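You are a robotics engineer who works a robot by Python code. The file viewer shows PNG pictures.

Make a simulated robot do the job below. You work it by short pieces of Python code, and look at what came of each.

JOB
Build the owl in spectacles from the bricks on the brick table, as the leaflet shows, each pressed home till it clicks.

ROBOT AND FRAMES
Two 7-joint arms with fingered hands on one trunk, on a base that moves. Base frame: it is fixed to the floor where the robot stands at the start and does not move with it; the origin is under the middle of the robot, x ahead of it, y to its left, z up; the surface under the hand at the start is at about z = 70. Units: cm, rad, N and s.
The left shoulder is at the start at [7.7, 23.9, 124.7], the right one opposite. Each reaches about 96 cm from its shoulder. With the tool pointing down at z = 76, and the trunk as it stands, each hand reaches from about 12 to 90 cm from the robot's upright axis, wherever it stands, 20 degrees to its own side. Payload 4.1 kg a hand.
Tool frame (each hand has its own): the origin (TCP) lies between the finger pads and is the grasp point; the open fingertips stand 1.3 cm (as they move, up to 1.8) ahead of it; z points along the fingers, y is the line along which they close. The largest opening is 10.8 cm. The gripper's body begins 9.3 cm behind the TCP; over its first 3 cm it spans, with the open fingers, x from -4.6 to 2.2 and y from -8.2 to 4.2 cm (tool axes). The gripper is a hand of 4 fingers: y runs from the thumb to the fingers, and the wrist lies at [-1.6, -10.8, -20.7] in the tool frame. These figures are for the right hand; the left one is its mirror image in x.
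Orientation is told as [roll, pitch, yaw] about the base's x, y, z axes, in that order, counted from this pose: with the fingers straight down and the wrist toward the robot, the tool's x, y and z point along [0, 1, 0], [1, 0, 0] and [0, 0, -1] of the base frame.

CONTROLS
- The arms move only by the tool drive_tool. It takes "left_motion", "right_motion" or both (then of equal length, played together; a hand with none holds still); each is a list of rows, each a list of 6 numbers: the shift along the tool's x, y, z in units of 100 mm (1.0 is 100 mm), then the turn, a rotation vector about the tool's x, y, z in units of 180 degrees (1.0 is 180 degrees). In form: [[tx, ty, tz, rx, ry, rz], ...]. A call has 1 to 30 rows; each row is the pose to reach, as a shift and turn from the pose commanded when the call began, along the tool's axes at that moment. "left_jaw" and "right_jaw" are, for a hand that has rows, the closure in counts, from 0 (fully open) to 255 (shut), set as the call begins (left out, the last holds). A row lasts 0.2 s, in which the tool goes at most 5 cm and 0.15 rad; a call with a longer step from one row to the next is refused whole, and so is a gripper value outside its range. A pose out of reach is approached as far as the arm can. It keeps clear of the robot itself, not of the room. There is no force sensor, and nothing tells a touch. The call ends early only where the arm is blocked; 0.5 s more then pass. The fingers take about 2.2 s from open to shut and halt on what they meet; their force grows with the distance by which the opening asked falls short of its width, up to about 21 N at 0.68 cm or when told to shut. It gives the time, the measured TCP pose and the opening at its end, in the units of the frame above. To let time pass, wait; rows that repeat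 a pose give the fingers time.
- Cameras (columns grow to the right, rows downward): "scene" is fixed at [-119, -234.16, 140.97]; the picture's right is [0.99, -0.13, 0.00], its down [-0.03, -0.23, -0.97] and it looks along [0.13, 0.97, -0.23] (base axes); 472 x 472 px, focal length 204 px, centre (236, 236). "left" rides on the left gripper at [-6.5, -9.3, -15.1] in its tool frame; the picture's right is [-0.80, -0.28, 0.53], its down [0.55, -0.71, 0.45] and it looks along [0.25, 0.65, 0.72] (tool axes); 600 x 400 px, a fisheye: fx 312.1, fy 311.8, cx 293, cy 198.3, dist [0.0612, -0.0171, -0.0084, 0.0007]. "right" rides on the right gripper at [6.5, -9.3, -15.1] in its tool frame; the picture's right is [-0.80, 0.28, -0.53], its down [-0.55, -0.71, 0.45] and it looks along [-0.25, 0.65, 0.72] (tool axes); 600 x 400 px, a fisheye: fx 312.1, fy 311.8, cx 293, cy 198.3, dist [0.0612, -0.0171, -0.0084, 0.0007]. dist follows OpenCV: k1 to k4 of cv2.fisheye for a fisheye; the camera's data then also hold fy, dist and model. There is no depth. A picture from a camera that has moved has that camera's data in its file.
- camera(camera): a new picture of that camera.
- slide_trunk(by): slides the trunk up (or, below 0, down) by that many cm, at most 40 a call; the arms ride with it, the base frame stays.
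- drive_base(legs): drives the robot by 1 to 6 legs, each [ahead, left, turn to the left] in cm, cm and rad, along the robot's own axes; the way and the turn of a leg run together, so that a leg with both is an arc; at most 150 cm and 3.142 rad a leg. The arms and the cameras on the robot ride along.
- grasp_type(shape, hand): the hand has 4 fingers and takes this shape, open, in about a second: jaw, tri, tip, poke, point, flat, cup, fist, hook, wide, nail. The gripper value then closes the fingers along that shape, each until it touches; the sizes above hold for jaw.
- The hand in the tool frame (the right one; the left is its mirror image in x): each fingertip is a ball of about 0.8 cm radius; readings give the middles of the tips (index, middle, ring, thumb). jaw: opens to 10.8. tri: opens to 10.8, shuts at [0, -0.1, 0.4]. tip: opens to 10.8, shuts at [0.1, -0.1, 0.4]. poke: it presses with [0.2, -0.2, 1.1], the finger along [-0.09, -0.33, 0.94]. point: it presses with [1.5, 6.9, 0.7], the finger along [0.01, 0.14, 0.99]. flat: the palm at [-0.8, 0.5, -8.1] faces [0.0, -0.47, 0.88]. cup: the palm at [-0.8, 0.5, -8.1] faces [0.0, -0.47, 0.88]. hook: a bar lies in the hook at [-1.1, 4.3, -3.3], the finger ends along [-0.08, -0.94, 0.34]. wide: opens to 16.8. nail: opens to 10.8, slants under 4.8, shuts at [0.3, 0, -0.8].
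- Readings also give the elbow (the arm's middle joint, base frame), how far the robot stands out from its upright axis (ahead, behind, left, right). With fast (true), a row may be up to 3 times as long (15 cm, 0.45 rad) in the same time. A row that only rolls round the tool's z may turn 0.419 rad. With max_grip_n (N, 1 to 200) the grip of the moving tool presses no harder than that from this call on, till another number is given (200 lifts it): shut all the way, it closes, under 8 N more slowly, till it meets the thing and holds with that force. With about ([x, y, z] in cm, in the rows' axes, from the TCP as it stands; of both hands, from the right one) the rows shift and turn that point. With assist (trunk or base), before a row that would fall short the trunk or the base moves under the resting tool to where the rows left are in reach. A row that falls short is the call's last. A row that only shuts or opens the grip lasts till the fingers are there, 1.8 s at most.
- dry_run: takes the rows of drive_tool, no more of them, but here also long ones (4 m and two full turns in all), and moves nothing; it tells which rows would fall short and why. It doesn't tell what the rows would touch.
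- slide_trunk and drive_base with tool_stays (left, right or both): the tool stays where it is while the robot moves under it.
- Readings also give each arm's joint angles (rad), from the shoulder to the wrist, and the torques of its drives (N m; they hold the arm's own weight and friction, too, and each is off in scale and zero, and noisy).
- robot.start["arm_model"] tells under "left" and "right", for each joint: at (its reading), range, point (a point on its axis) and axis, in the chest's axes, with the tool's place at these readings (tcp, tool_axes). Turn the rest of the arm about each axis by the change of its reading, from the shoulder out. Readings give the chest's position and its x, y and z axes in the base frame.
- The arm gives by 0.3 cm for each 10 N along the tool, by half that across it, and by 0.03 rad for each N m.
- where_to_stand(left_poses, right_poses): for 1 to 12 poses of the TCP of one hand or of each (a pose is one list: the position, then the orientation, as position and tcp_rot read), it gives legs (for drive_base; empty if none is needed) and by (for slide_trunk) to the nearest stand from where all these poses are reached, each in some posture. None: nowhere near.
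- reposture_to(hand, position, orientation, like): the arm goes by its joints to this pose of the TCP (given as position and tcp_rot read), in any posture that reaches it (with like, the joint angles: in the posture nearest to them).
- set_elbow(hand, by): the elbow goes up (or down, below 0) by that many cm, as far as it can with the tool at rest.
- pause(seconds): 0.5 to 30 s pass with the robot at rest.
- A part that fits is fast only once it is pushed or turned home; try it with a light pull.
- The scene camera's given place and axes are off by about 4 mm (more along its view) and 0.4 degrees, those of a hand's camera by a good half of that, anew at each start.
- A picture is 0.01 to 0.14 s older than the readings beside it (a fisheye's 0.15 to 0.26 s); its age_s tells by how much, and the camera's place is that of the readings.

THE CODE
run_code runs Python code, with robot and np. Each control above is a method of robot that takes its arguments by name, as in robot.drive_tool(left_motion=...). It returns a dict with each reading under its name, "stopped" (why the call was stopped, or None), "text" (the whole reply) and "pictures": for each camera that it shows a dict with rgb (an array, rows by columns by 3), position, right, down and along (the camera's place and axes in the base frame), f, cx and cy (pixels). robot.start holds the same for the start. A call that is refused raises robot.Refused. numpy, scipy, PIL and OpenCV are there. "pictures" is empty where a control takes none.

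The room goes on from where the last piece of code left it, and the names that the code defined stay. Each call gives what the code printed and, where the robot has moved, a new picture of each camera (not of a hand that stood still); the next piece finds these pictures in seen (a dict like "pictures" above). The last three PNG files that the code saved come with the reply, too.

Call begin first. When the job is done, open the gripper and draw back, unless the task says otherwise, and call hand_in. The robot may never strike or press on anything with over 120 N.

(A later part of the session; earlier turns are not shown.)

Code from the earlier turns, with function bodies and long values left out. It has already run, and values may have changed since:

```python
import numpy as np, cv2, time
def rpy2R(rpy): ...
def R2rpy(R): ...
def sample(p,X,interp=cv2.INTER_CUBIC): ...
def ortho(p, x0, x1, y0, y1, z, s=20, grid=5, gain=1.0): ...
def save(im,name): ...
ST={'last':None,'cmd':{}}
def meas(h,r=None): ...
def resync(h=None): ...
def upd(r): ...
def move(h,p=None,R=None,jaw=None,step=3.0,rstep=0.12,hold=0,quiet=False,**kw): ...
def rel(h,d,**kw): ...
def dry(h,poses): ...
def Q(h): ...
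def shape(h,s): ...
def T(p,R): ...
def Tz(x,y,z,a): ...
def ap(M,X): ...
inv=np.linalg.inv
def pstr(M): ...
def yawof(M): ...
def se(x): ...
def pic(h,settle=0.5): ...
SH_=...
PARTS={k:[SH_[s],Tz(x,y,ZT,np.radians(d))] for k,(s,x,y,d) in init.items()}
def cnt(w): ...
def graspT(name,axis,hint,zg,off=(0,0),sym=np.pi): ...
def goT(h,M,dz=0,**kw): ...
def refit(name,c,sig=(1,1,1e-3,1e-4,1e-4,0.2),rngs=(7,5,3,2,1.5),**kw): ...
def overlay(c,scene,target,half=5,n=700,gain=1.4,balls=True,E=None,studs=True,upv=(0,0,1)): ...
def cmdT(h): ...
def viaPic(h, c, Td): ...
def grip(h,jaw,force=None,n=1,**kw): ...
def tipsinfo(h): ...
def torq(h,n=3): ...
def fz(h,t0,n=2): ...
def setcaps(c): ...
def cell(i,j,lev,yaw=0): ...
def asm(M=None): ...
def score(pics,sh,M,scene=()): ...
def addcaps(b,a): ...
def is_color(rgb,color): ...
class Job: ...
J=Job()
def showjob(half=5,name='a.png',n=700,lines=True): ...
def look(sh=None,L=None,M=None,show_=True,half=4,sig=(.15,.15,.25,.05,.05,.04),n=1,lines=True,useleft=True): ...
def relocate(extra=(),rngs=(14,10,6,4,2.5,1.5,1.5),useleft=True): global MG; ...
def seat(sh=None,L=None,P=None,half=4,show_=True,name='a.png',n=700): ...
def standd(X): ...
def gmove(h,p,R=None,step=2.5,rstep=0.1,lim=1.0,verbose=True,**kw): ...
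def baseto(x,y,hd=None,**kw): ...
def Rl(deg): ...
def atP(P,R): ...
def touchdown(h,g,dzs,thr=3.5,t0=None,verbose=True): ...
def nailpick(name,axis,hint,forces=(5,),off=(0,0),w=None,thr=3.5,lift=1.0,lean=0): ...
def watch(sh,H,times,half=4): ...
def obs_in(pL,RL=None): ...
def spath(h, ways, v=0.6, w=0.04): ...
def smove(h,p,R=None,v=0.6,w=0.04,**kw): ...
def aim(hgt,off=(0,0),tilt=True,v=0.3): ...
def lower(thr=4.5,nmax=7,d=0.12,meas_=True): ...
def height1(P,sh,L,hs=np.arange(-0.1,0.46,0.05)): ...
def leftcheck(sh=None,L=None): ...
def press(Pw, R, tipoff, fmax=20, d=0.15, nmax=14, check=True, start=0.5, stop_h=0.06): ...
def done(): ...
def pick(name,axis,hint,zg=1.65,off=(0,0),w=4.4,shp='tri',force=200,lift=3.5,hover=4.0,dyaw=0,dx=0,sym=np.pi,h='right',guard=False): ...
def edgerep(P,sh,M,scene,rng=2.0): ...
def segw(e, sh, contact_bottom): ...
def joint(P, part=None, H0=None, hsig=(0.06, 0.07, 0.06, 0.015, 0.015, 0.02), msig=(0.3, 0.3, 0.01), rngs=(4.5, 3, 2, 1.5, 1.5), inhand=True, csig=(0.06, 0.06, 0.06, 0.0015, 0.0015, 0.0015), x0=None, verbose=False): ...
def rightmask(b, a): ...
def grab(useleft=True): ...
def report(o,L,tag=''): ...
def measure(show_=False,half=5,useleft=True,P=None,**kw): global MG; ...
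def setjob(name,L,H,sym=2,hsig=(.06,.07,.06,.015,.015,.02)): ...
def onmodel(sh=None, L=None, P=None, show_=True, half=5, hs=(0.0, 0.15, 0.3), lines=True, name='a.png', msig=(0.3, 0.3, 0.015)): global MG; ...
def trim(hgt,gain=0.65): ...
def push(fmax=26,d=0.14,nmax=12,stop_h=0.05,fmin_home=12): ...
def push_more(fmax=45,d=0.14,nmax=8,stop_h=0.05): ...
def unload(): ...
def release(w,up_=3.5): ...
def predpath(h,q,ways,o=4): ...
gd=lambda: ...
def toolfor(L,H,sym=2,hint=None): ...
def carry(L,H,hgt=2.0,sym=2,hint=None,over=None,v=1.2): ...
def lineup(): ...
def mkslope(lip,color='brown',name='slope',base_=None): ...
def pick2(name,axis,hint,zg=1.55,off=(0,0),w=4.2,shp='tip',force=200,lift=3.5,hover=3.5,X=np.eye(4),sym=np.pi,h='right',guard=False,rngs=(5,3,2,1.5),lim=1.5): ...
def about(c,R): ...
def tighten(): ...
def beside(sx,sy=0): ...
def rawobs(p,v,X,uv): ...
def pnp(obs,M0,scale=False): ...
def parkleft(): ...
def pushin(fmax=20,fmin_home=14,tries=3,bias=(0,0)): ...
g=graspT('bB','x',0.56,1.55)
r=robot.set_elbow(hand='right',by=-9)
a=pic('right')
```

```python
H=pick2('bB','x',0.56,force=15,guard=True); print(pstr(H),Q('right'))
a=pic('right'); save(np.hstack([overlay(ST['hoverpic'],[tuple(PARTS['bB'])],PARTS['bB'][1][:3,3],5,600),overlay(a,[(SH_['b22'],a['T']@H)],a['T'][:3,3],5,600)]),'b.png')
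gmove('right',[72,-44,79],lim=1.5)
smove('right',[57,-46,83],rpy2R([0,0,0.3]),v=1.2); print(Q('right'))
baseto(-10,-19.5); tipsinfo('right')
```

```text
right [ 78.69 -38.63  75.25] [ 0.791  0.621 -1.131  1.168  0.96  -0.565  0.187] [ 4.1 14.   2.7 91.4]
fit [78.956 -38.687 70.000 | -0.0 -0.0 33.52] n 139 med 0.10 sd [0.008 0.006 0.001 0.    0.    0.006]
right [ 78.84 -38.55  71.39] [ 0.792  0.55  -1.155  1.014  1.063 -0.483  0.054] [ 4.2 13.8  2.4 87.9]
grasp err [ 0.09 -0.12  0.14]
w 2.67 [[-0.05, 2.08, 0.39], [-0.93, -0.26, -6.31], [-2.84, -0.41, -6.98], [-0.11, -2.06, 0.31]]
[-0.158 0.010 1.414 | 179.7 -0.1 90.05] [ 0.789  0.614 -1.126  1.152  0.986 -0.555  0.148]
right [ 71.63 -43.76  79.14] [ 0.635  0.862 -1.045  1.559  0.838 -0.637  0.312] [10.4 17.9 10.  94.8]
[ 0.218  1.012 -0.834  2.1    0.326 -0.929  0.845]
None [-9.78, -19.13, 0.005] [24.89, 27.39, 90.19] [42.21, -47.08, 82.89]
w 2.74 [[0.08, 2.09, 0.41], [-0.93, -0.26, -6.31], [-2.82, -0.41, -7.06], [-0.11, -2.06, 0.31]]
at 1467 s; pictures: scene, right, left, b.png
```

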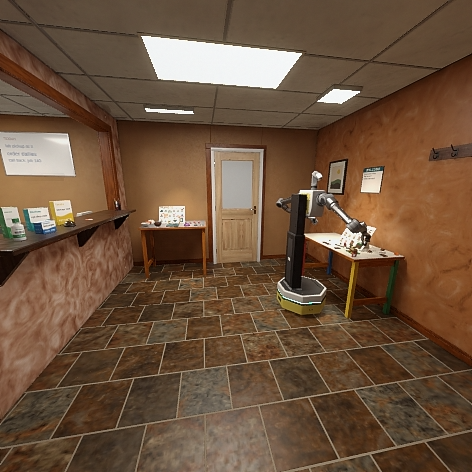

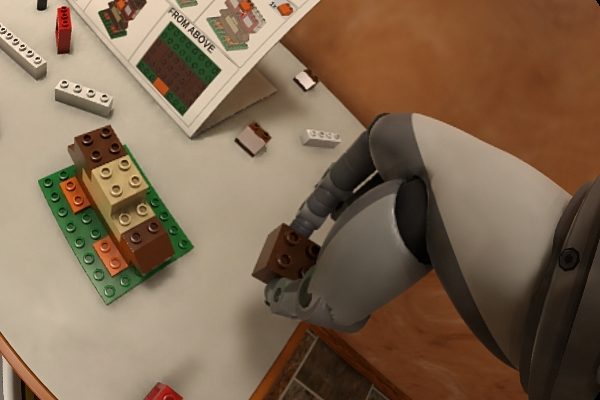

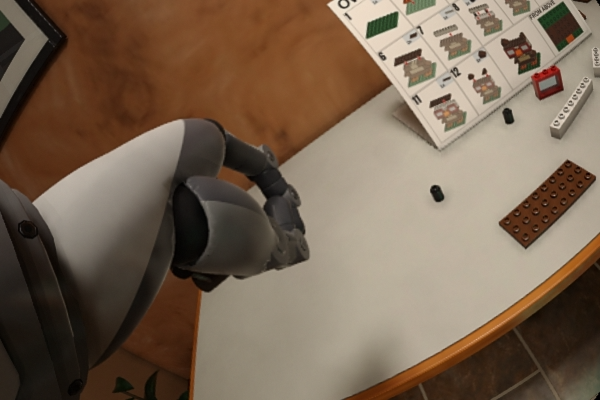

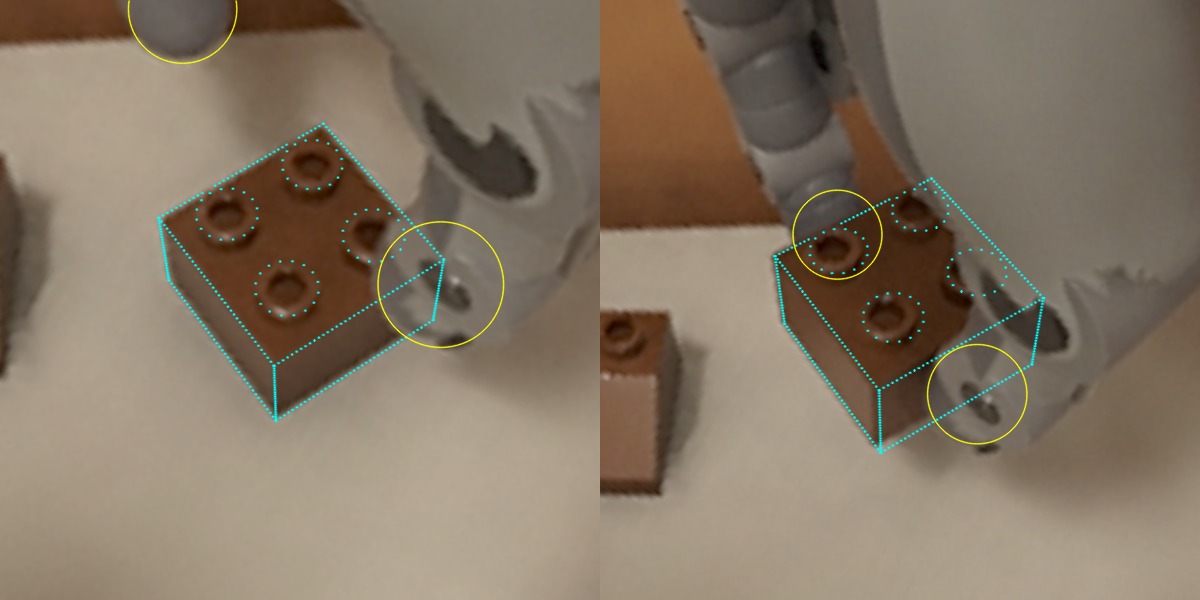

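```python
obs_in([38,-21.5,82])
P=relocate(rngs=(6,4,2.5,1.5,1.5))
L=cell(5.5,2.5,8)
carry(Tz(0.5,0,0,0)@L,H,hgt=2.6,sym=4,over=3.5)
setjob('bB',L,H,sym=4,hsig=(0.08,0.08,0.06,0.02,0.03,0.03))
measure(True,5); tipsinfo('right')
```

```text
left [ 38.14 -21.56  81.86] [-0.089  0.251 -0.85   1.576 -1.817 -0.555  1.995] [-4.66, 11.98, 91.37] [16.  20.6 45.6 76.2]
model moved [-0.07  0.07 -0.  ] -0.12 [39.961 -35.065 70.000 | -0.0 -0.0 -97.07]
right [ 39.4  -38.47  79.2 ] [ 0.159  0.641 -0.897  2.059 -0.087 -1.36   1.21 ]
   off [ 0.36 -0.23  2.79] rot [-0.  -0.1  0.5] | dH [0.09 0.06 0.  ] [-0.1 -0.1 -0.3] | dG [ 0.09 -0.01] 0.1 | zmax 1.7 n 167
w 2.74 [[0.08, 2.09, 0.41], [-0.93, -0.26, -6.31], [-2.82, -0.41, -7.06], [-0.11, -2.06, 0.31]]
at 1479 s; pictures: scene, right, left, a.png
```

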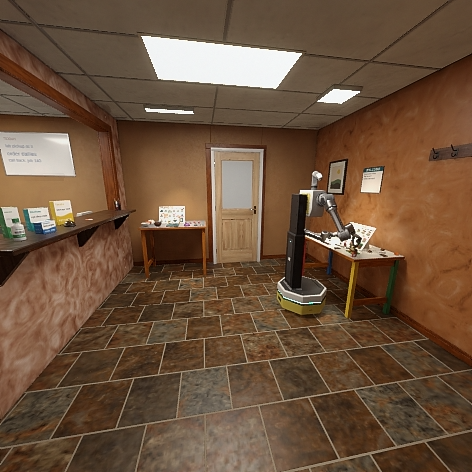

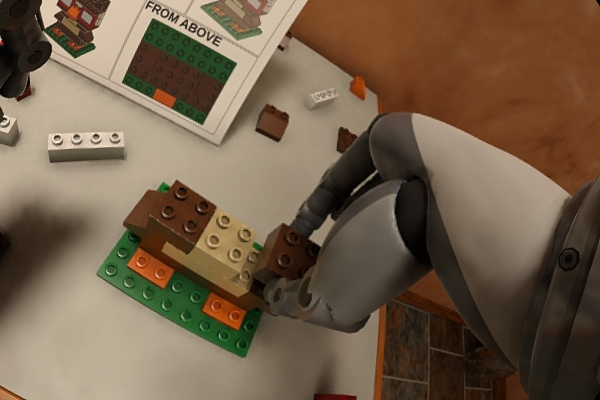

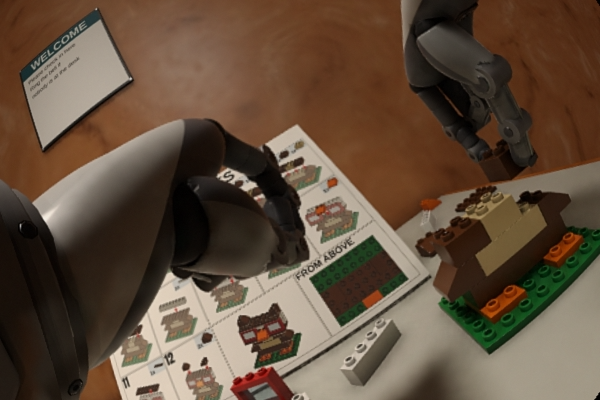

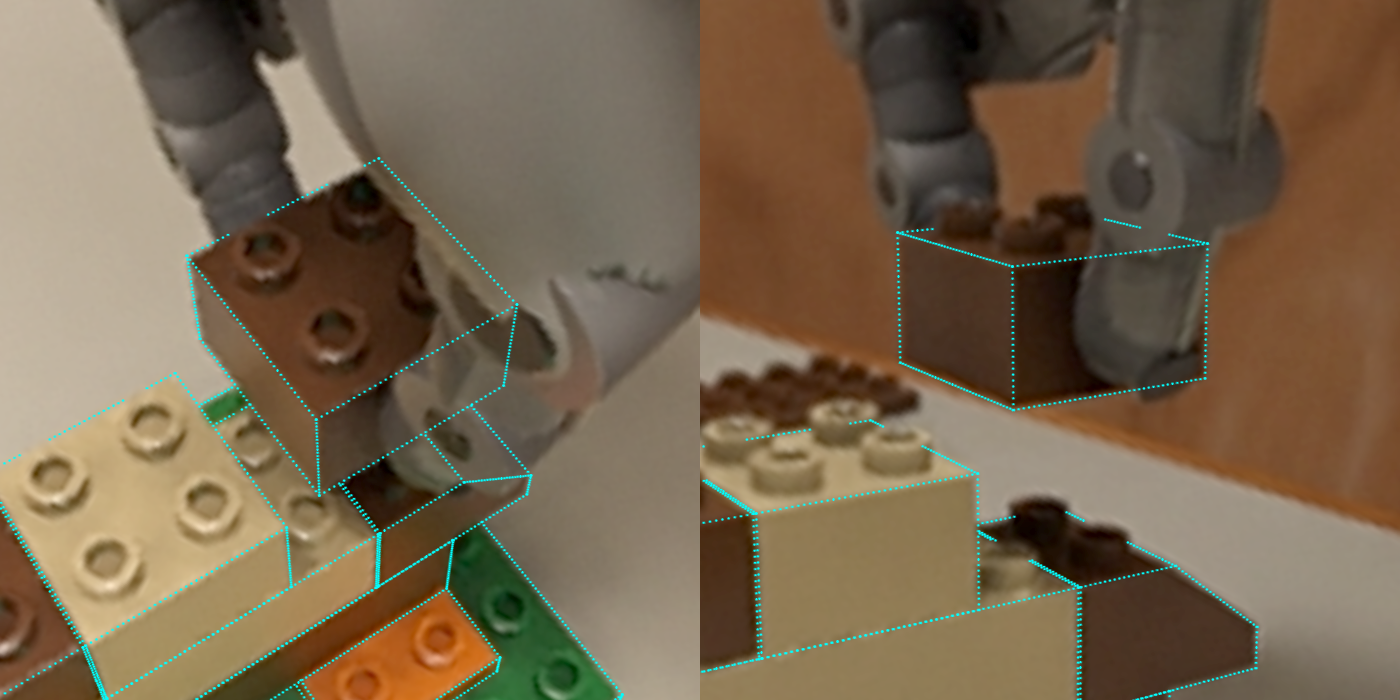

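```python
aim(2.3,off=(0.4,0)); measure(); tighten()
beside(1)
pushin(bias=(0.03,0)); tipsinfo('right')
showjob(4)
```

```text
off [0.43 0.16 2.27] rot [-0.1 -0.   0.1] | dH [0.09 0.07 0.02] [-0.1 -0.  -0.3] | dG [-0.05  0.02] 0.0 | zmax 0.7 n 169
   off [ 0.39 -0.    1.54] rot [0.3 0.1 0.1] | dH [ 0.01  0.   -0.  ] [ 0.   0.2 -0.1] | dG [ 0.05 -0.02] 0.0 | zmax 1.5 n 141
   off [0.25 0.03 0.84] rot [-0.1  0.  -0.1] | dH [-0.    0.01 -0.  ] [ 0.  -0.  -0.2] | dG [-0.01  0.01] -0.0 | zmax 1.4 n 130
   off [0.   0.01 0.5 ] rot [-0.1 -0.1 -0.8] | dH [0.02 0.01 0.  ] [-0.  -0.1  0.5] | dG [ 0.01 -0.05] 0.0 | zmax 1.6 n 101
F [0.1 0.  0.1]   off [-0.04 -0.01  0.4 ] rot [-0.1 -0.2 -0.7] | dH [0.01 0.01 0.  ] [-0.  -0.2  0.3] | dG [0.01 0.01] -0.0 | zmax 1.5 n 112
F [-0.3  0.6  3.2]   off [-0.04 -0.    0.36] rot [-0.1 -0.1 -0.7] | dH [ 0.02  0.02 -0.01] [ 0.  -0.   0.4] | dG [-0.05  0.01] 0.0 | zmax 2.0 n 111
F [-1.7  0.6  7. ]   off [-0.03 -0.    0.32] rot [-0.2 -0.3 -0.8] | dH [ 0.02  0.01 -0.02] [ 0.1 -0.3  0.5] | dG [ 0.02 -0.01] -0.0 | zmax 1.9 n 77
F [-2.2  0.5  8.9]   off [-0.05 -0.03  0.05] rot [ 0.5 -0.8 -0.9] | dH [ 0.02 -0.03  0.22] [-0.7 -0.5  0.1] | dG [ 0.04 -0.  ] -0.0 | zmax 1.5 n 65
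F [-3.4  0.2 12. ]   off [-0.05 -0.03  0.03] rot [ 0.5 -0.7 -1. ] | dH [-0.01 -0.   -0.01] [0.1 0.1 0.1] | dG [0. 0.] -0.0 | zmax 1.8 n 63
F [-3.5 -0.2 12. ]   off [-0.01  0.    0.03] rot [ 0.2 -0.3 -1.3] | dH [-0.03  0.03 -0.14] [0.3 0.4 0.2] | dG [ 0.01 -0.04] 0.0 | zmax 0.7 n 37
F [-3.5 -1.5 12.1]   off [-0.03 -0.01  0.02] rot [ 0.4 -0.6 -1. ] | dH [-0.   -0.01 -0.11] [-0.1 -0.4 -0.3] | dG [0.01 0.01] -0.0 | zmax 1.1 n 75
F [-4.9 -0.4 15.6]   off [-0.02 -0.01  0.03] rot [ 0.4 -0.9 -1. ] | dH [ 0.02 -0.   -0.05] [ 0.  -0.3 -0. ] | dG [-0.02 -0.04] 0.0 | zmax 1.0 n 85
w 2.81 [[0.07, 1.97, 0.41], [-0.93, -0.26, -6.31], [-2.82, -0.41, -7.06], [-0.11, -2.06, 0.31]]
at 1505 s; pictures: scene, right, a.png
```

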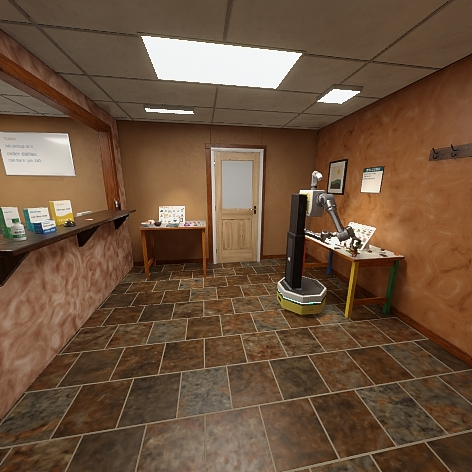

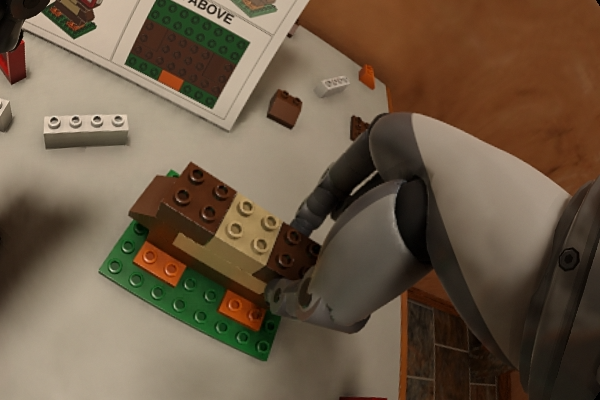

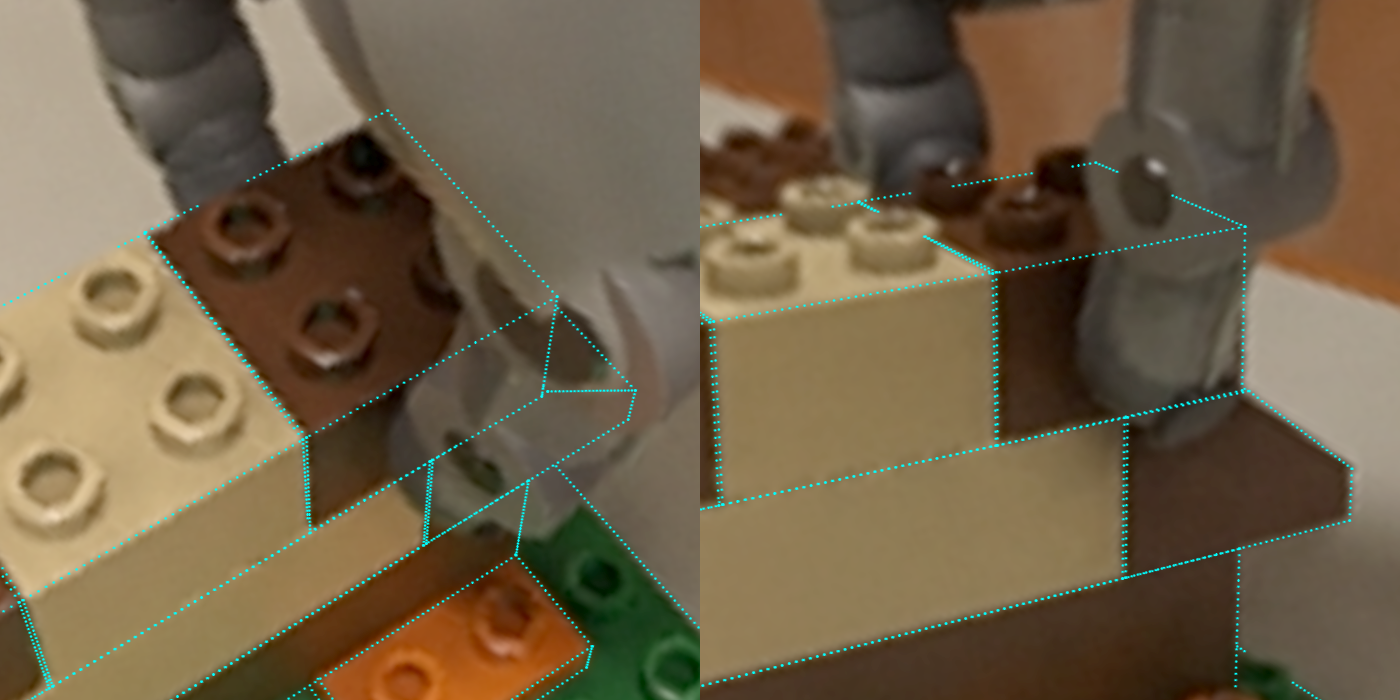

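```python
push_more(fmax=18,nmax=2,stop_h=-1)
release(4.4)
onmodel(half=5,name='b.png'); done()
parkleft()
smove('right',ST['cmd']['right'][0]+[0,0,2.5],v=1)
move('right',[30,-30,82],[0,0,0.6],quiet=True)
move('right',[29,-26,77],[0,0,1.2],quiet=True); print(Q('right'))
a=pic('right'); refit('pA',a,rngs=(5,3,2,1.5))
save(overlay(a,[tuple(PARTS['pA'])],[28,-19,70],9,900),'a.png')
```

```text
F [-7.  -0.7 21.5]   off [-0.03 -0.    0.02] rot [ 0.3 -0.9 -0.8] | dH [ 0.   -0.01 -0.07] [ 0.2 -0.  -0.2] | dG [0.02 0.06] 0.0 | zmax 1.0 n 89
unloaded [-0.3  0.1  1. ]
  seat off [-0.01  0.    0.02] rot [ 0.1 -0.8 -0.1] | dH [-0.01  0.   -0.13] [ 0.1 -0.8 -0.1] | dG [-0.06 -0.01] 0.3 | zmax 1.5 n 128
   corner heights [ 0.04 -0.01  0.04 -0.  ] [1370, 1371, 1368]
left [-0.824  1.14  -0.099  2.227 -0.361 -0.398  1.365]
[ 0.473  0.829 -1.386  2.14   0.377 -0.766  0.365]
fit [32.200 -18.133 70.000 | -0.0 -0.0 -10.42] n 177 med 0.14 sd [0.009 0.007 0.001 0.    0.    0.004]
at 1525 s; pictures: scene, right, left, b.png, a.png
```

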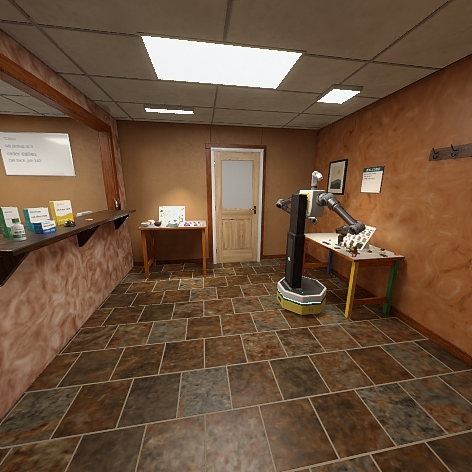

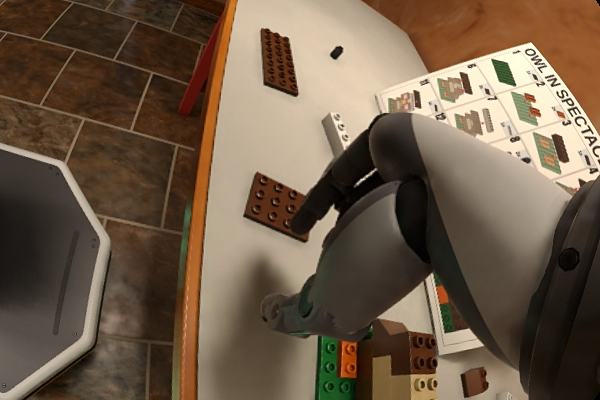

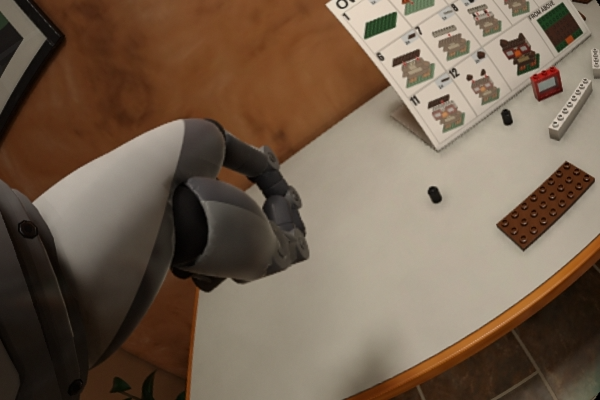

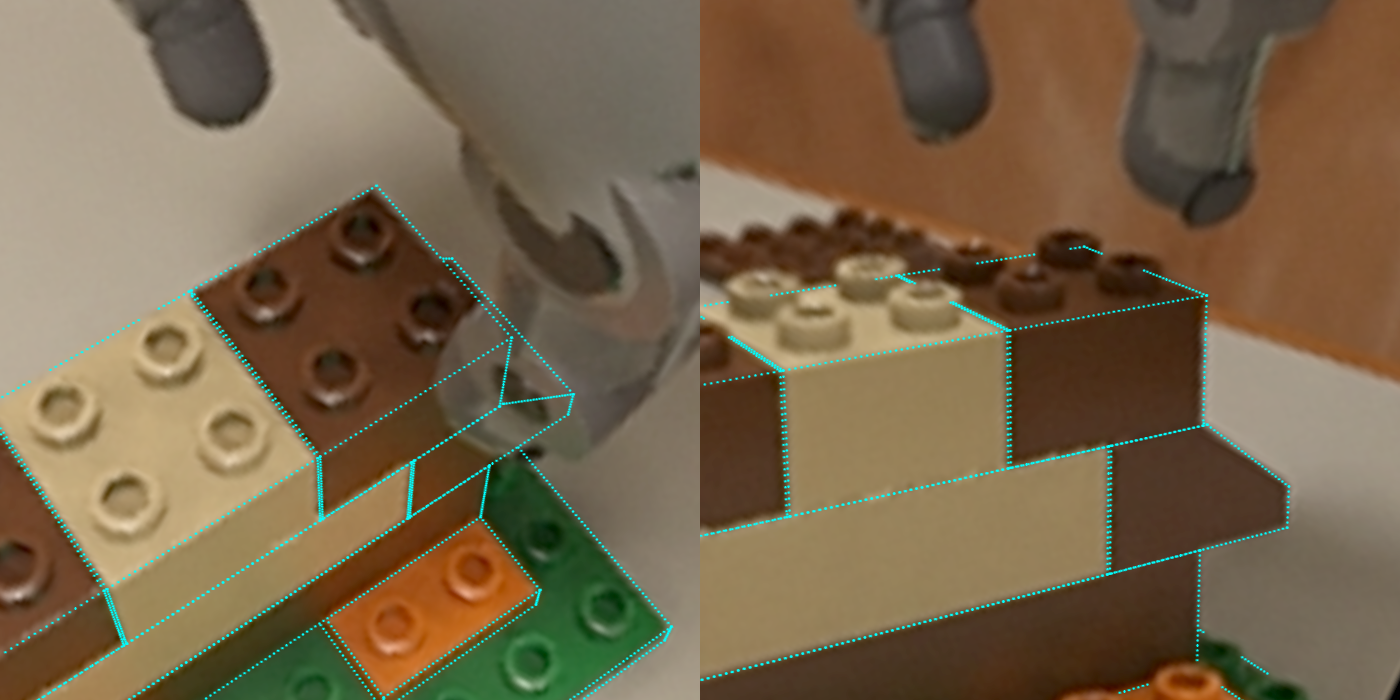

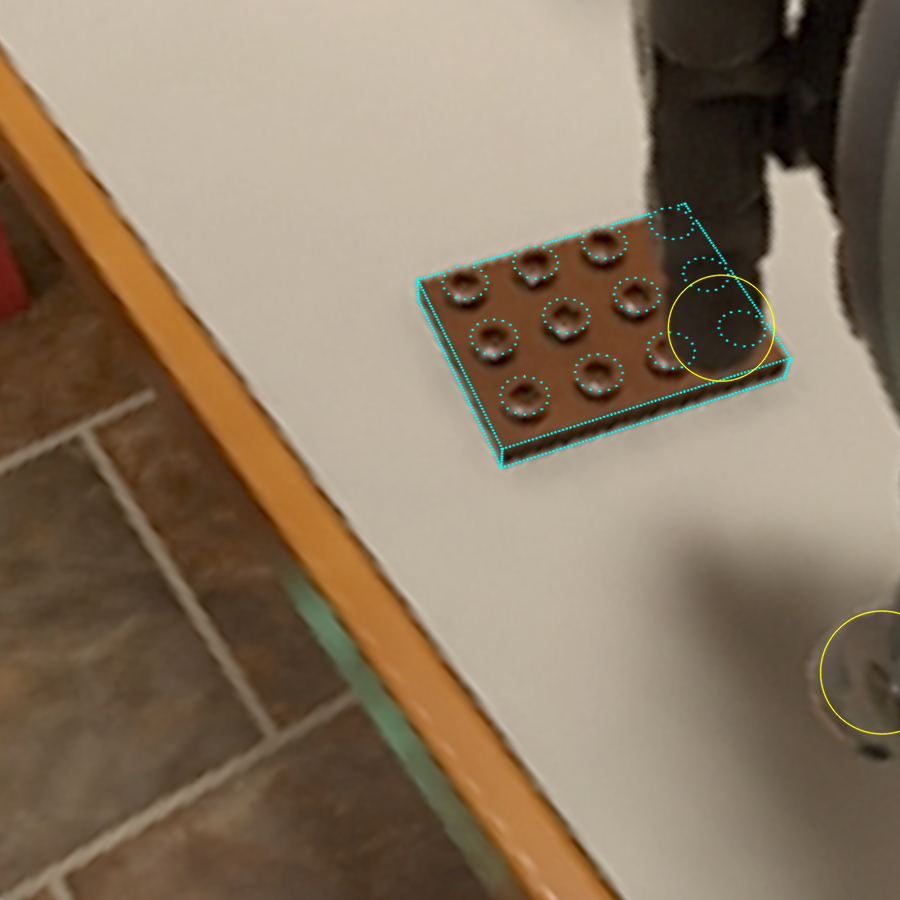

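```python
a1=a
move('right',[36,-24,81],[0,0,0.5],quiet=True); a2=pic('right')
print(a1['position'],a2['position'])
def orth(p,x0,x1,y0,y1,z,s=60): return ortho(p,x0,x1,y0,y1,z,s=s,grid=1)
o1=orth(a1,21,29,-26,-14,70); o2=orth(a2,21,29,-26,-14,70)
print(type(o1),np.shape(o1))
save(np.hstack([np.array(o1),np.array(o2)]),'a.png')
# profiles across the edge
xs=np.arange(21.5,27,0.05)
for p in (a1,a2):
  for y in (-24,-18,-12):
    X=np.c_[xs,np.full_like(xs,y),np.full_like(xs,70)]; c=np.array(sample(p,X[None]))[0].astype(float)
    orange=(c[:,0]>1.35*c[:,1])&(c[:,0]>2.2*c[:,2])&(c[:,0]>110); white=(c[:,2]>110)
    print(np.round(p['position'],1),y,'orange',xs[orange][[0,-1]].round(2) if orange.any() else None,'white from',xs[white][0].round(2) if white.any() else None)
```

```text
[ 19.86384319 -32.30749524  91.89790305] [ 24.92768451 -23.03402595  95.77123028]
<class 'numpy.ndarray'> (480, 720, 3)
[ 19.9 -32.3  91.9] -24 orange [24.45 25.4 ] white from 25.65
[ 19.9 -32.3  91.9] -18 orange [24.25 25.25] white from 25.45
[ 19.9 -32.3  91.9] -12 orange [24.05 25.05] white from 25.25
[ 24.9 -23.   95.8] -24 orange [24.45 25.45] white from 21.5
[ 24.9 -23.   95.8] -18 orange [24.25 25.25] white from 21.5
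[ 24.9 -23.   95.8] -12 orange [24.05 25.1 ] white from 25.25
at 1527 s; pictures: scene, right, a.png
```

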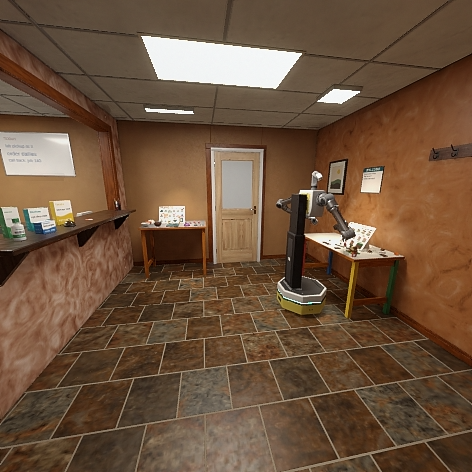

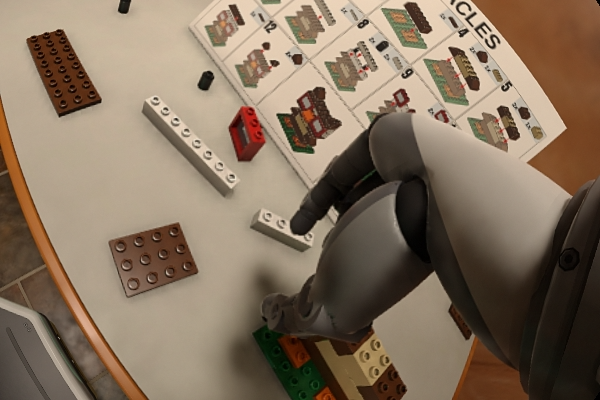

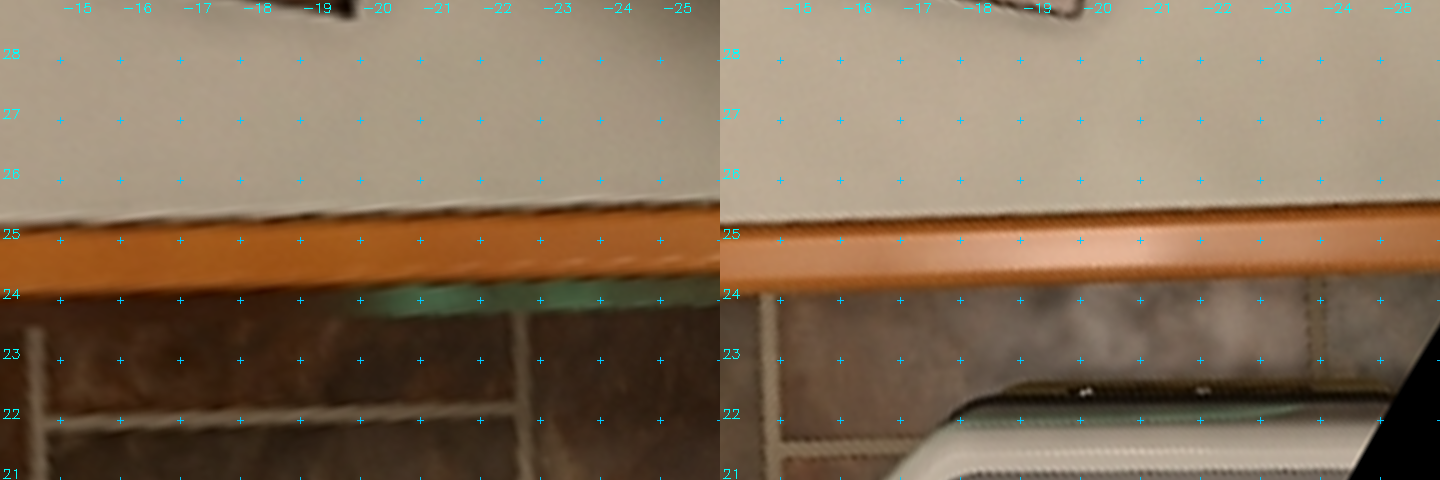

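```python
grip('right',cnt(5.6),force=200,n=2); tipsinfo('right')
Rg=rpy2R([0,0,np.radians(92)])
move('right',[27.5,-26,76],Rg,quiet=True); print(Q('right'))
def edgex(y): return 24.25-0.033*(y+18)
for dx in [3.0,0.2,-0.6,-1.1]:
    g=T([edgex(-26)+dx,-26,71.3],Rg); goT('right',g,0.6,step=1.2,quiet=True)
    print('dx',dx,meas('right')[0],end=' ')
    dz,t0=touchdown('right',g,np.arange(0.3,-0.76,-0.15),thr=3.0)
    goT('right',g,0.6,step=0.6,quiet=True)
tipsinfo('right')
```

```text
w 5.51 [[-0.09, 3.54, 0.3], [-0.94, -0.39, -5.06], [-2.64, -0.79, -6.04], [-0.27, -3.57, 0.39]]
[ 0.724  0.86  -1.62   2.107  0.712 -0.579 -0.031]
dx 3.0 [ 27.35 -26.01  71.83] touch 0.30:71.49/0.2 0.15:71.48/0.4 0.00:71.30/1.1 -0.15:71.26/4.3
dx 0.2 [ 24.6  -26.21  71.85] touch 0.30:71.57/-0.2 0.15:71.48/-0.1 0.00:71.42/0.0 -0.15:71.24/2.0 -0.30:71.37/10.2
dx -0.6 [ 23.89 -26.09  71.86] touch 0.30:71.59/-0.6 0.15:71.55/-0.6 0.00:71.43/0.1 -0.15:71.29/1.9 -0.30:71.26/6.3
dx -1.1 [ 23.17 -26.12  71.83] touch 0.30:71.67/0.8 0.15:71.41/-0.0 0.00:71.30/0.6 -0.15:71.16/0.7 -0.30:70.91/0.1 -0.45:70.82/-0.1 -0.60:70.68/0.4 -0.75:70.54/0.7
w 5.7 [[-0.02, 3.51, 0.4], [-0.91, -0.52, -5.18], [-2.71, -0.79, -5.92], [-0.33, -3.57, 0.3]]
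at 1564 s; pictures: scene, right
```

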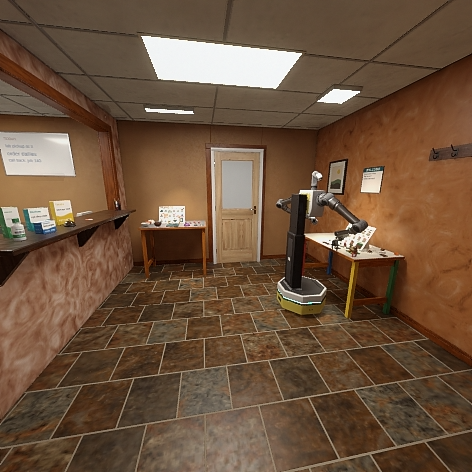

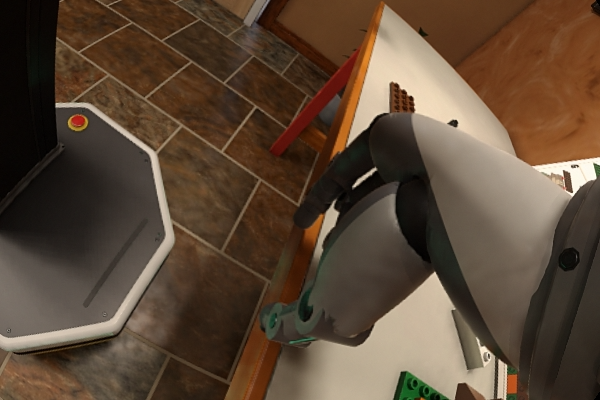

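```python
smove('right',[26,-24,75],v=1)
shape('right','tri'); grip('right',cnt(6.0),force=200,n=2)
gd=lambda: graspT('pA','y',1.4,1.36)
goT('right',gd(),2.5,quiet=True,step=2)
a=pic('right'); refit('pA',a,rngs=(4,3,2,1.5)); g=viaPic('right',a,gd())
smove('right',g[:3,3]+[0,0,0.3],g[:3,:3],v=0.6)
dz,t0=touchdown('right',g,np.arange(0.1,-0.4,-0.1),thr=2.5); goT('right',g,dz+0.04,quiet=True)
b=pic('right'); Hd=inv(b['T'])@PARTS['pA'][1]; print(pstr(Hd))
grip('right',255,force=4,n=3); tipsinfo('right')
b=pic('right'); refit('pA',b,rngs=(4,3,2,1.5)); Hd=inv(b['T'])@PARTS['pA'][1]; print(pstr(Hd))
save(overlay(b,[tuple(PARTS['pA'])],PARTS['pA'][1][:3,3],6,800),'a.png')
```

```text
fit [32.303 -18.173 70.000 | -0.0 -0.0 -10.41] n 139 med 0.11 sd [0.007 0.007 0.001 0.    0.    0.003]
touch 0.10:71.21/0.5 0.00:71.18/1.0 -0.10:71.16/5.9
[-0.119 -0.014 1.270 | 179.8 -0.3 -179.87]
w 4.53 [[0.89, 2.94, 0.38], [-0.96, 2.61, 0.45], [-2.71, -0.79, -5.92], [-0.25, -3.32, 0.34]]
fit [32.160 -18.187 70.000 | -0.0 -0.0 -9.71] n 100 med 0.12 sd [0.006 0.01  0.001 0.    0.    0.004]
[-0.038 -0.019 1.415 | 179.9 -0.3 179.40]
at 1578 s; pictures: scene, right, a.png
```

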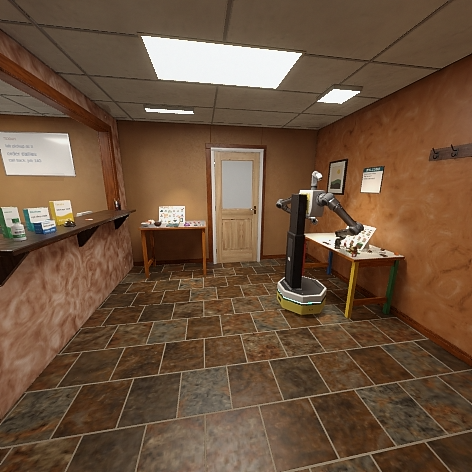

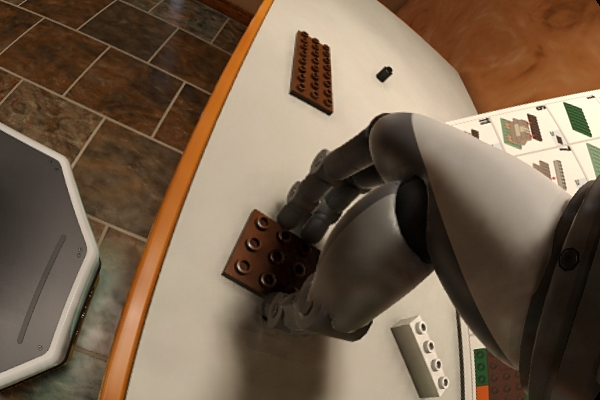

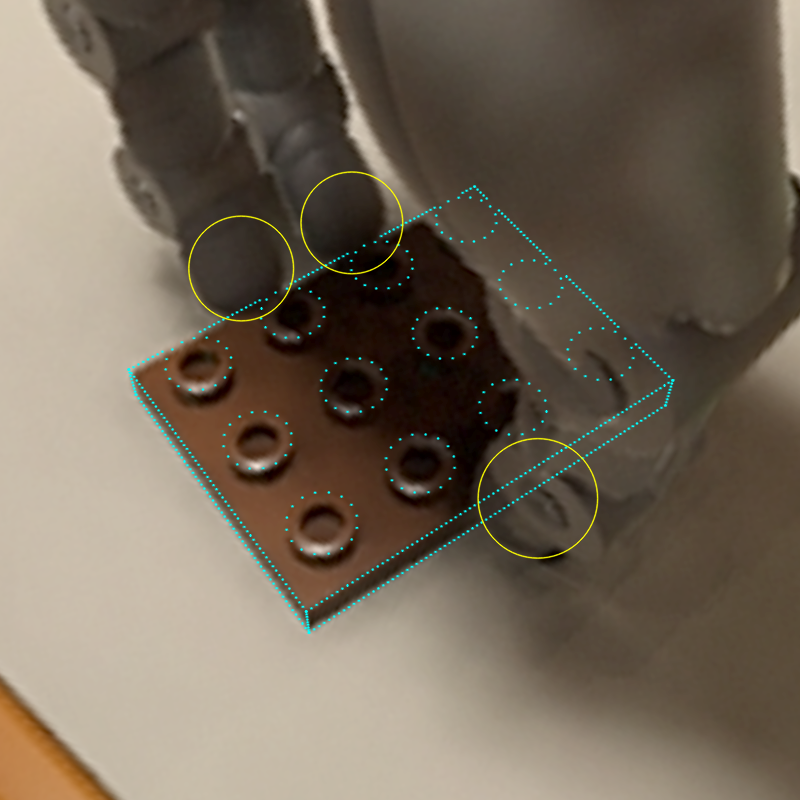

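```python
def slideto(name,x,y,yaw,v=0.4):
    D=Tz(x,y,70,yaw)@inv(PARTS[name][1]); M=D@cmdT('right'); smove('right',M[:3,3],M[:3,:3],v=v,w=0.03)
    PARTS[name][1]=Tz(x,y,70,yaw); b=pic('right'); refit(name,b,rngs=(6,4,2.5,1.5,1.5)); tipsinfo('right'); return b
b=slideto('pA',28,-19,np.radians(1.9))
save(overlay(b,[tuple(PARTS['pA'])],PARTS['pA'][1][:3,3],6,800),'a.png')
```

```text
fit [28.393 -19.034 70.000 | -0.0 -0.0 2.39] n 112 med 0.32 sd [0.008 0.013 0.001 0.    0.    0.005]
w 4.0 [[0.88, 2.45, 0.35], [-0.88, 2.59, 0.45], [-2.77, -0.59, -6.7], [-0.19, -2.7, 0.33]]
at 1581 s; pictures: scene, right, a.png
```

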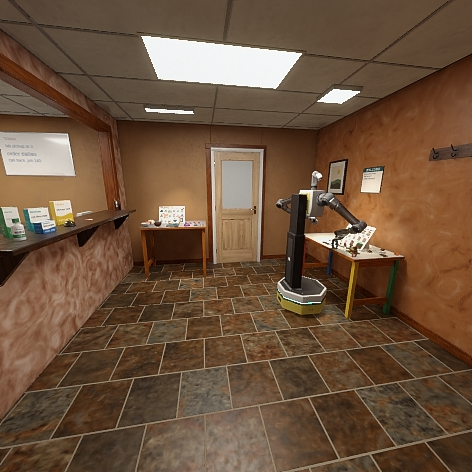

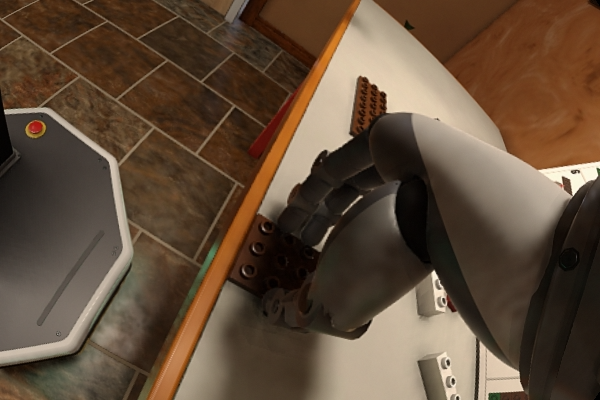

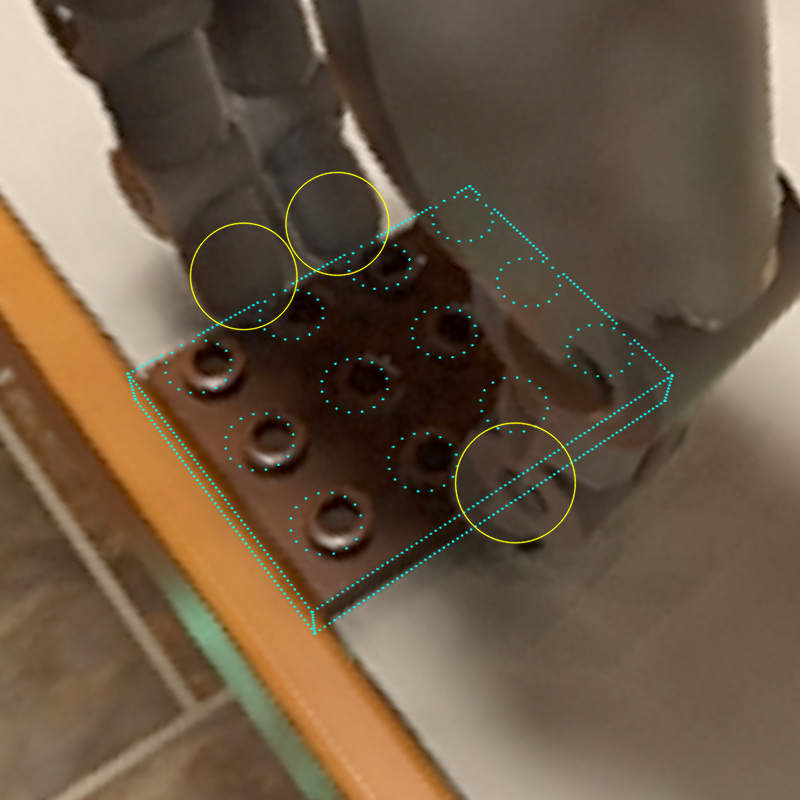

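```python
PARTS['pA'][1]=Tz(28.6,-19.03,70,np.radians(2.4)); refit('pA',b,rngs=(2,1.5,1.5)); print(meas('right')[0])
t0=torq('right',2)
smove('right',ST['cmd']['right'][0]+[-1.0,0,0],v=0.25); print(fz('right',t0).round(1),meas('right')[0])
b=pic('right'); tipsinfo('right')
best=max([(score([b],SH_['p34'],Tz(x,-19.03,70,np.radians(2.4))),x) for x in np.arange(27.3,28.9,0.05)]); print(best)
PARTS['pA'][1]=Tz(best[1],-19.03,70,np.radians(2.4)); refit('pA',b,rngs=(2,1.5,1.5))
save(overlay(b,[tuple(PARTS['pA'])],PARTS['pA'][1][:3,3],6,800),'a.png')
```

```text
fit [28.608 -19.032 70.000 | -0.0 0.0 2.22] n 116 med 0.22 sd [0.008 0.015 0.001 0.    0.    0.005]
[ 28.16 -19.06  71.55]
[ 0.6 -0.8  0. ] [ 27.15 -18.98  71.48]
w 4.0 [[0.88, 2.45, 0.35], [-0.85, 2.58, 0.31], [-2.77, -0.59, -6.7], [-0.19, -2.7, 0.33]]
(np.float64(57.43641112151119), np.float64(27.35))
fit [27.362 -18.996 70.000 | -0.0 -0.0 2.08] n 122 med 0.11 sd [0.005 0.012 0.001 0.    0.    0.004]
at 1585 s; pictures: scene, right, a.png
```

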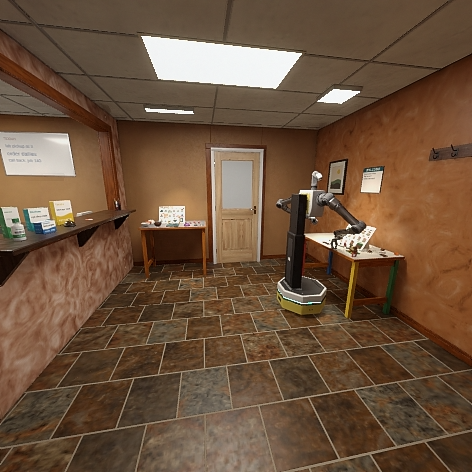

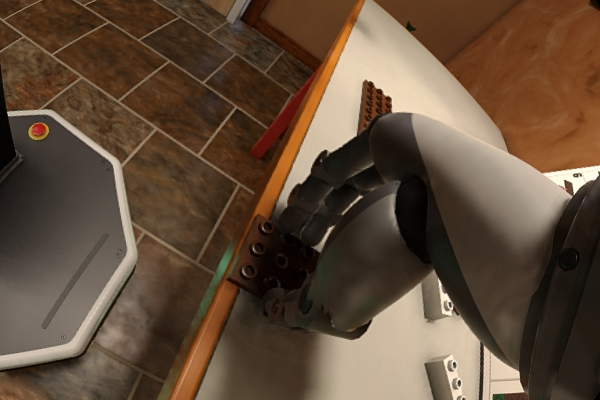

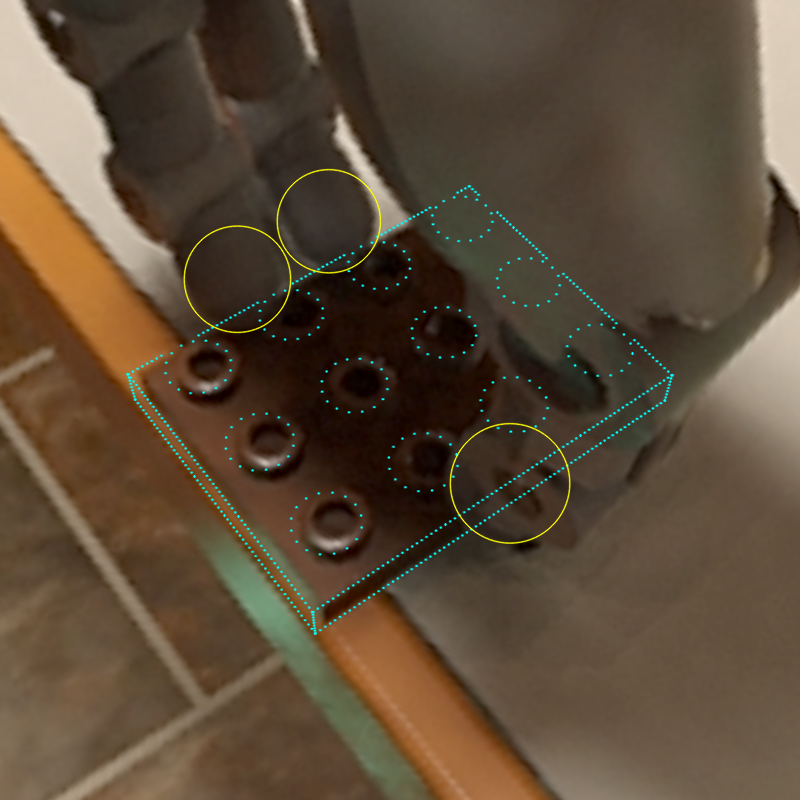

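```python
smove('right',ST['cmd']['right'][0]+[-1.9,0,0],v=0.25); print(meas('right')[0])
grip('right',cnt(6.2),force=200,n=3)
smove('right',ST['cmd']['right'][0]+[-1.0,0,2.5],v=0.5)
b=pic('right')
best=max([(score([b],SH_['p34'],Tz(x,-19.0,70,np.radians(2.1))),x) for x in np.arange(25,26.3,0.05)]); print(best)
PARTS['pA'][1]=Tz(best[1],-19.0,70,np.radians(2.1)); refit('pA',b,rngs=(2,1.5,1.5)); print('edge',edgex(-19))
save(overlay(b,[tuple(PARTS['pA'])],PARTS['pA'][1][:3,3],6,800,gain=2),'a.png')
```

```text
[ 25.12 -18.96  71.49]
(np.float64(31.95802898562083), np.float64(25.75000000000001))
fit [25.748 -19.061 70.000 | -0.0 0.0 2.18] n 97 med 0.13 sd [0.009 0.013 0.001 0.    0.    0.005]
edge 24.283
at 1590 s; pictures: scene, right, a.png
```

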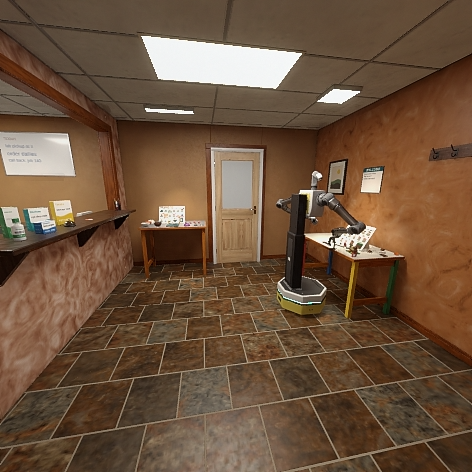

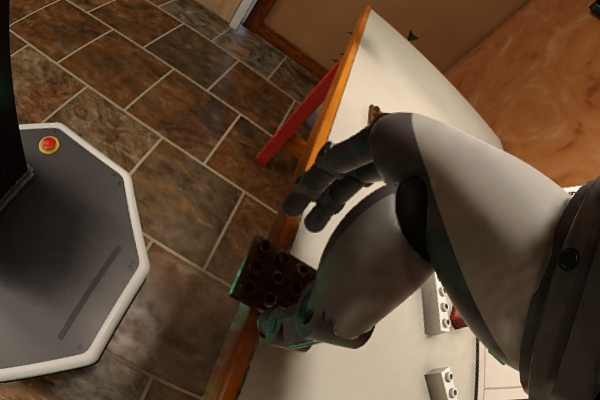

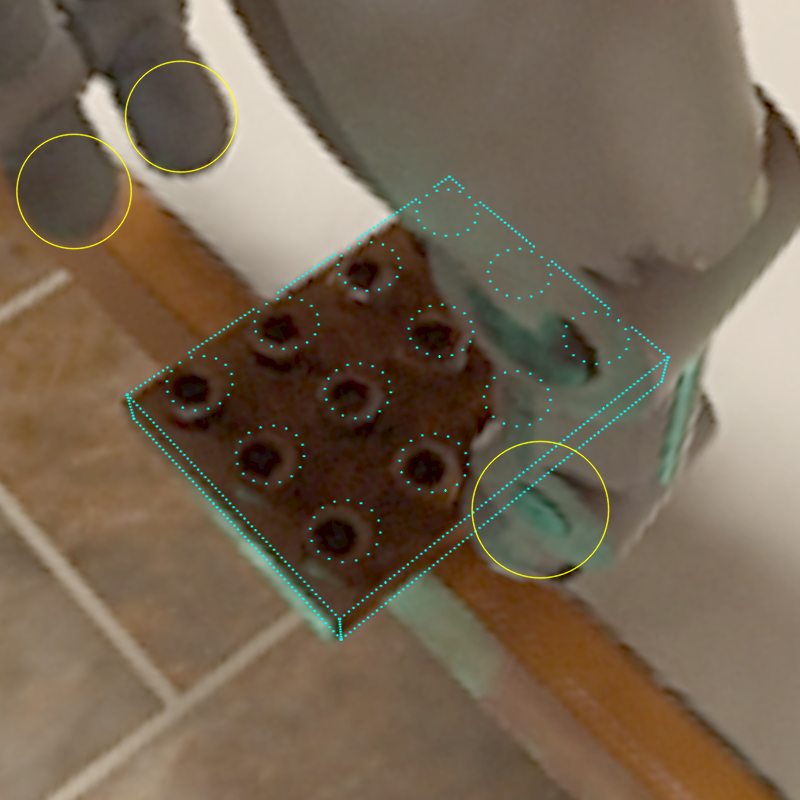

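```python
PARTS['pA'][1]=Tz(25.63,-19.06,70,np.radians(2.2))
smove('right',[23.0,-19.15,74.2],rpy2R([0,0,np.radians(90.5)]),v=0.8)
shape('right','tip'); grip('right',cnt(5.8),force=200,n=2); tipsinfo('right')
a=pic('right'); refit('pA',a,rngs=(2,1.5,1.5)); im1=overlay(a,[tuple(PARTS['pA'])],PARTS['pA'][1][:3,3],6,700,gain=2)
Pp=PARTS['pA'][1]; yc=ap(Pp,np.array([-2.5,0,0]))[1]
gd=T([23.0,yc,70.66],rpy2R([0,0,yawof(Pp)+np.radians(88.3)])); g=viaPic('right',a,gd)
smove('right',g[:3,3]+[0,0,1.0],g[:3,:3],v=0.5); print(meas('right')[0])
dz,t0=touchdown('right',g,[0.75,0.5,0.25,0.0],thr=3.0)
b=pic('right'); print('err',(gd[:3,3]-b['T'][:3,3]).round(2))
save(np.hstack([im1,overlay(b,[tuple(PARTS['pA'])],PARTS['pA'][1][:3,3],6,700,gain=2)]),'a.png')
```

```text
w 5.77 [[0.0, 3.6, 0.48], [-0.97, -0.37, -5.11], [-2.7, -0.71, -5.98], [-0.35, -3.57, 0.35]]
fit [25.540 -19.000 70.000 | -0.0 -0.0 1.82] n 50 med 0.11 sd [0.02  0.018 0.001 0.    0.    0.007]
[ 22.99 -18.95  71.68]
touch 0.75:71.32/-0.2 0.50:71.23/-0.0 0.25:70.79/0.2 0.00:70.60/0.5
err [ 0.08 -0.16  0.02]
at 1601 s; pictures: scene, right, a.png
```

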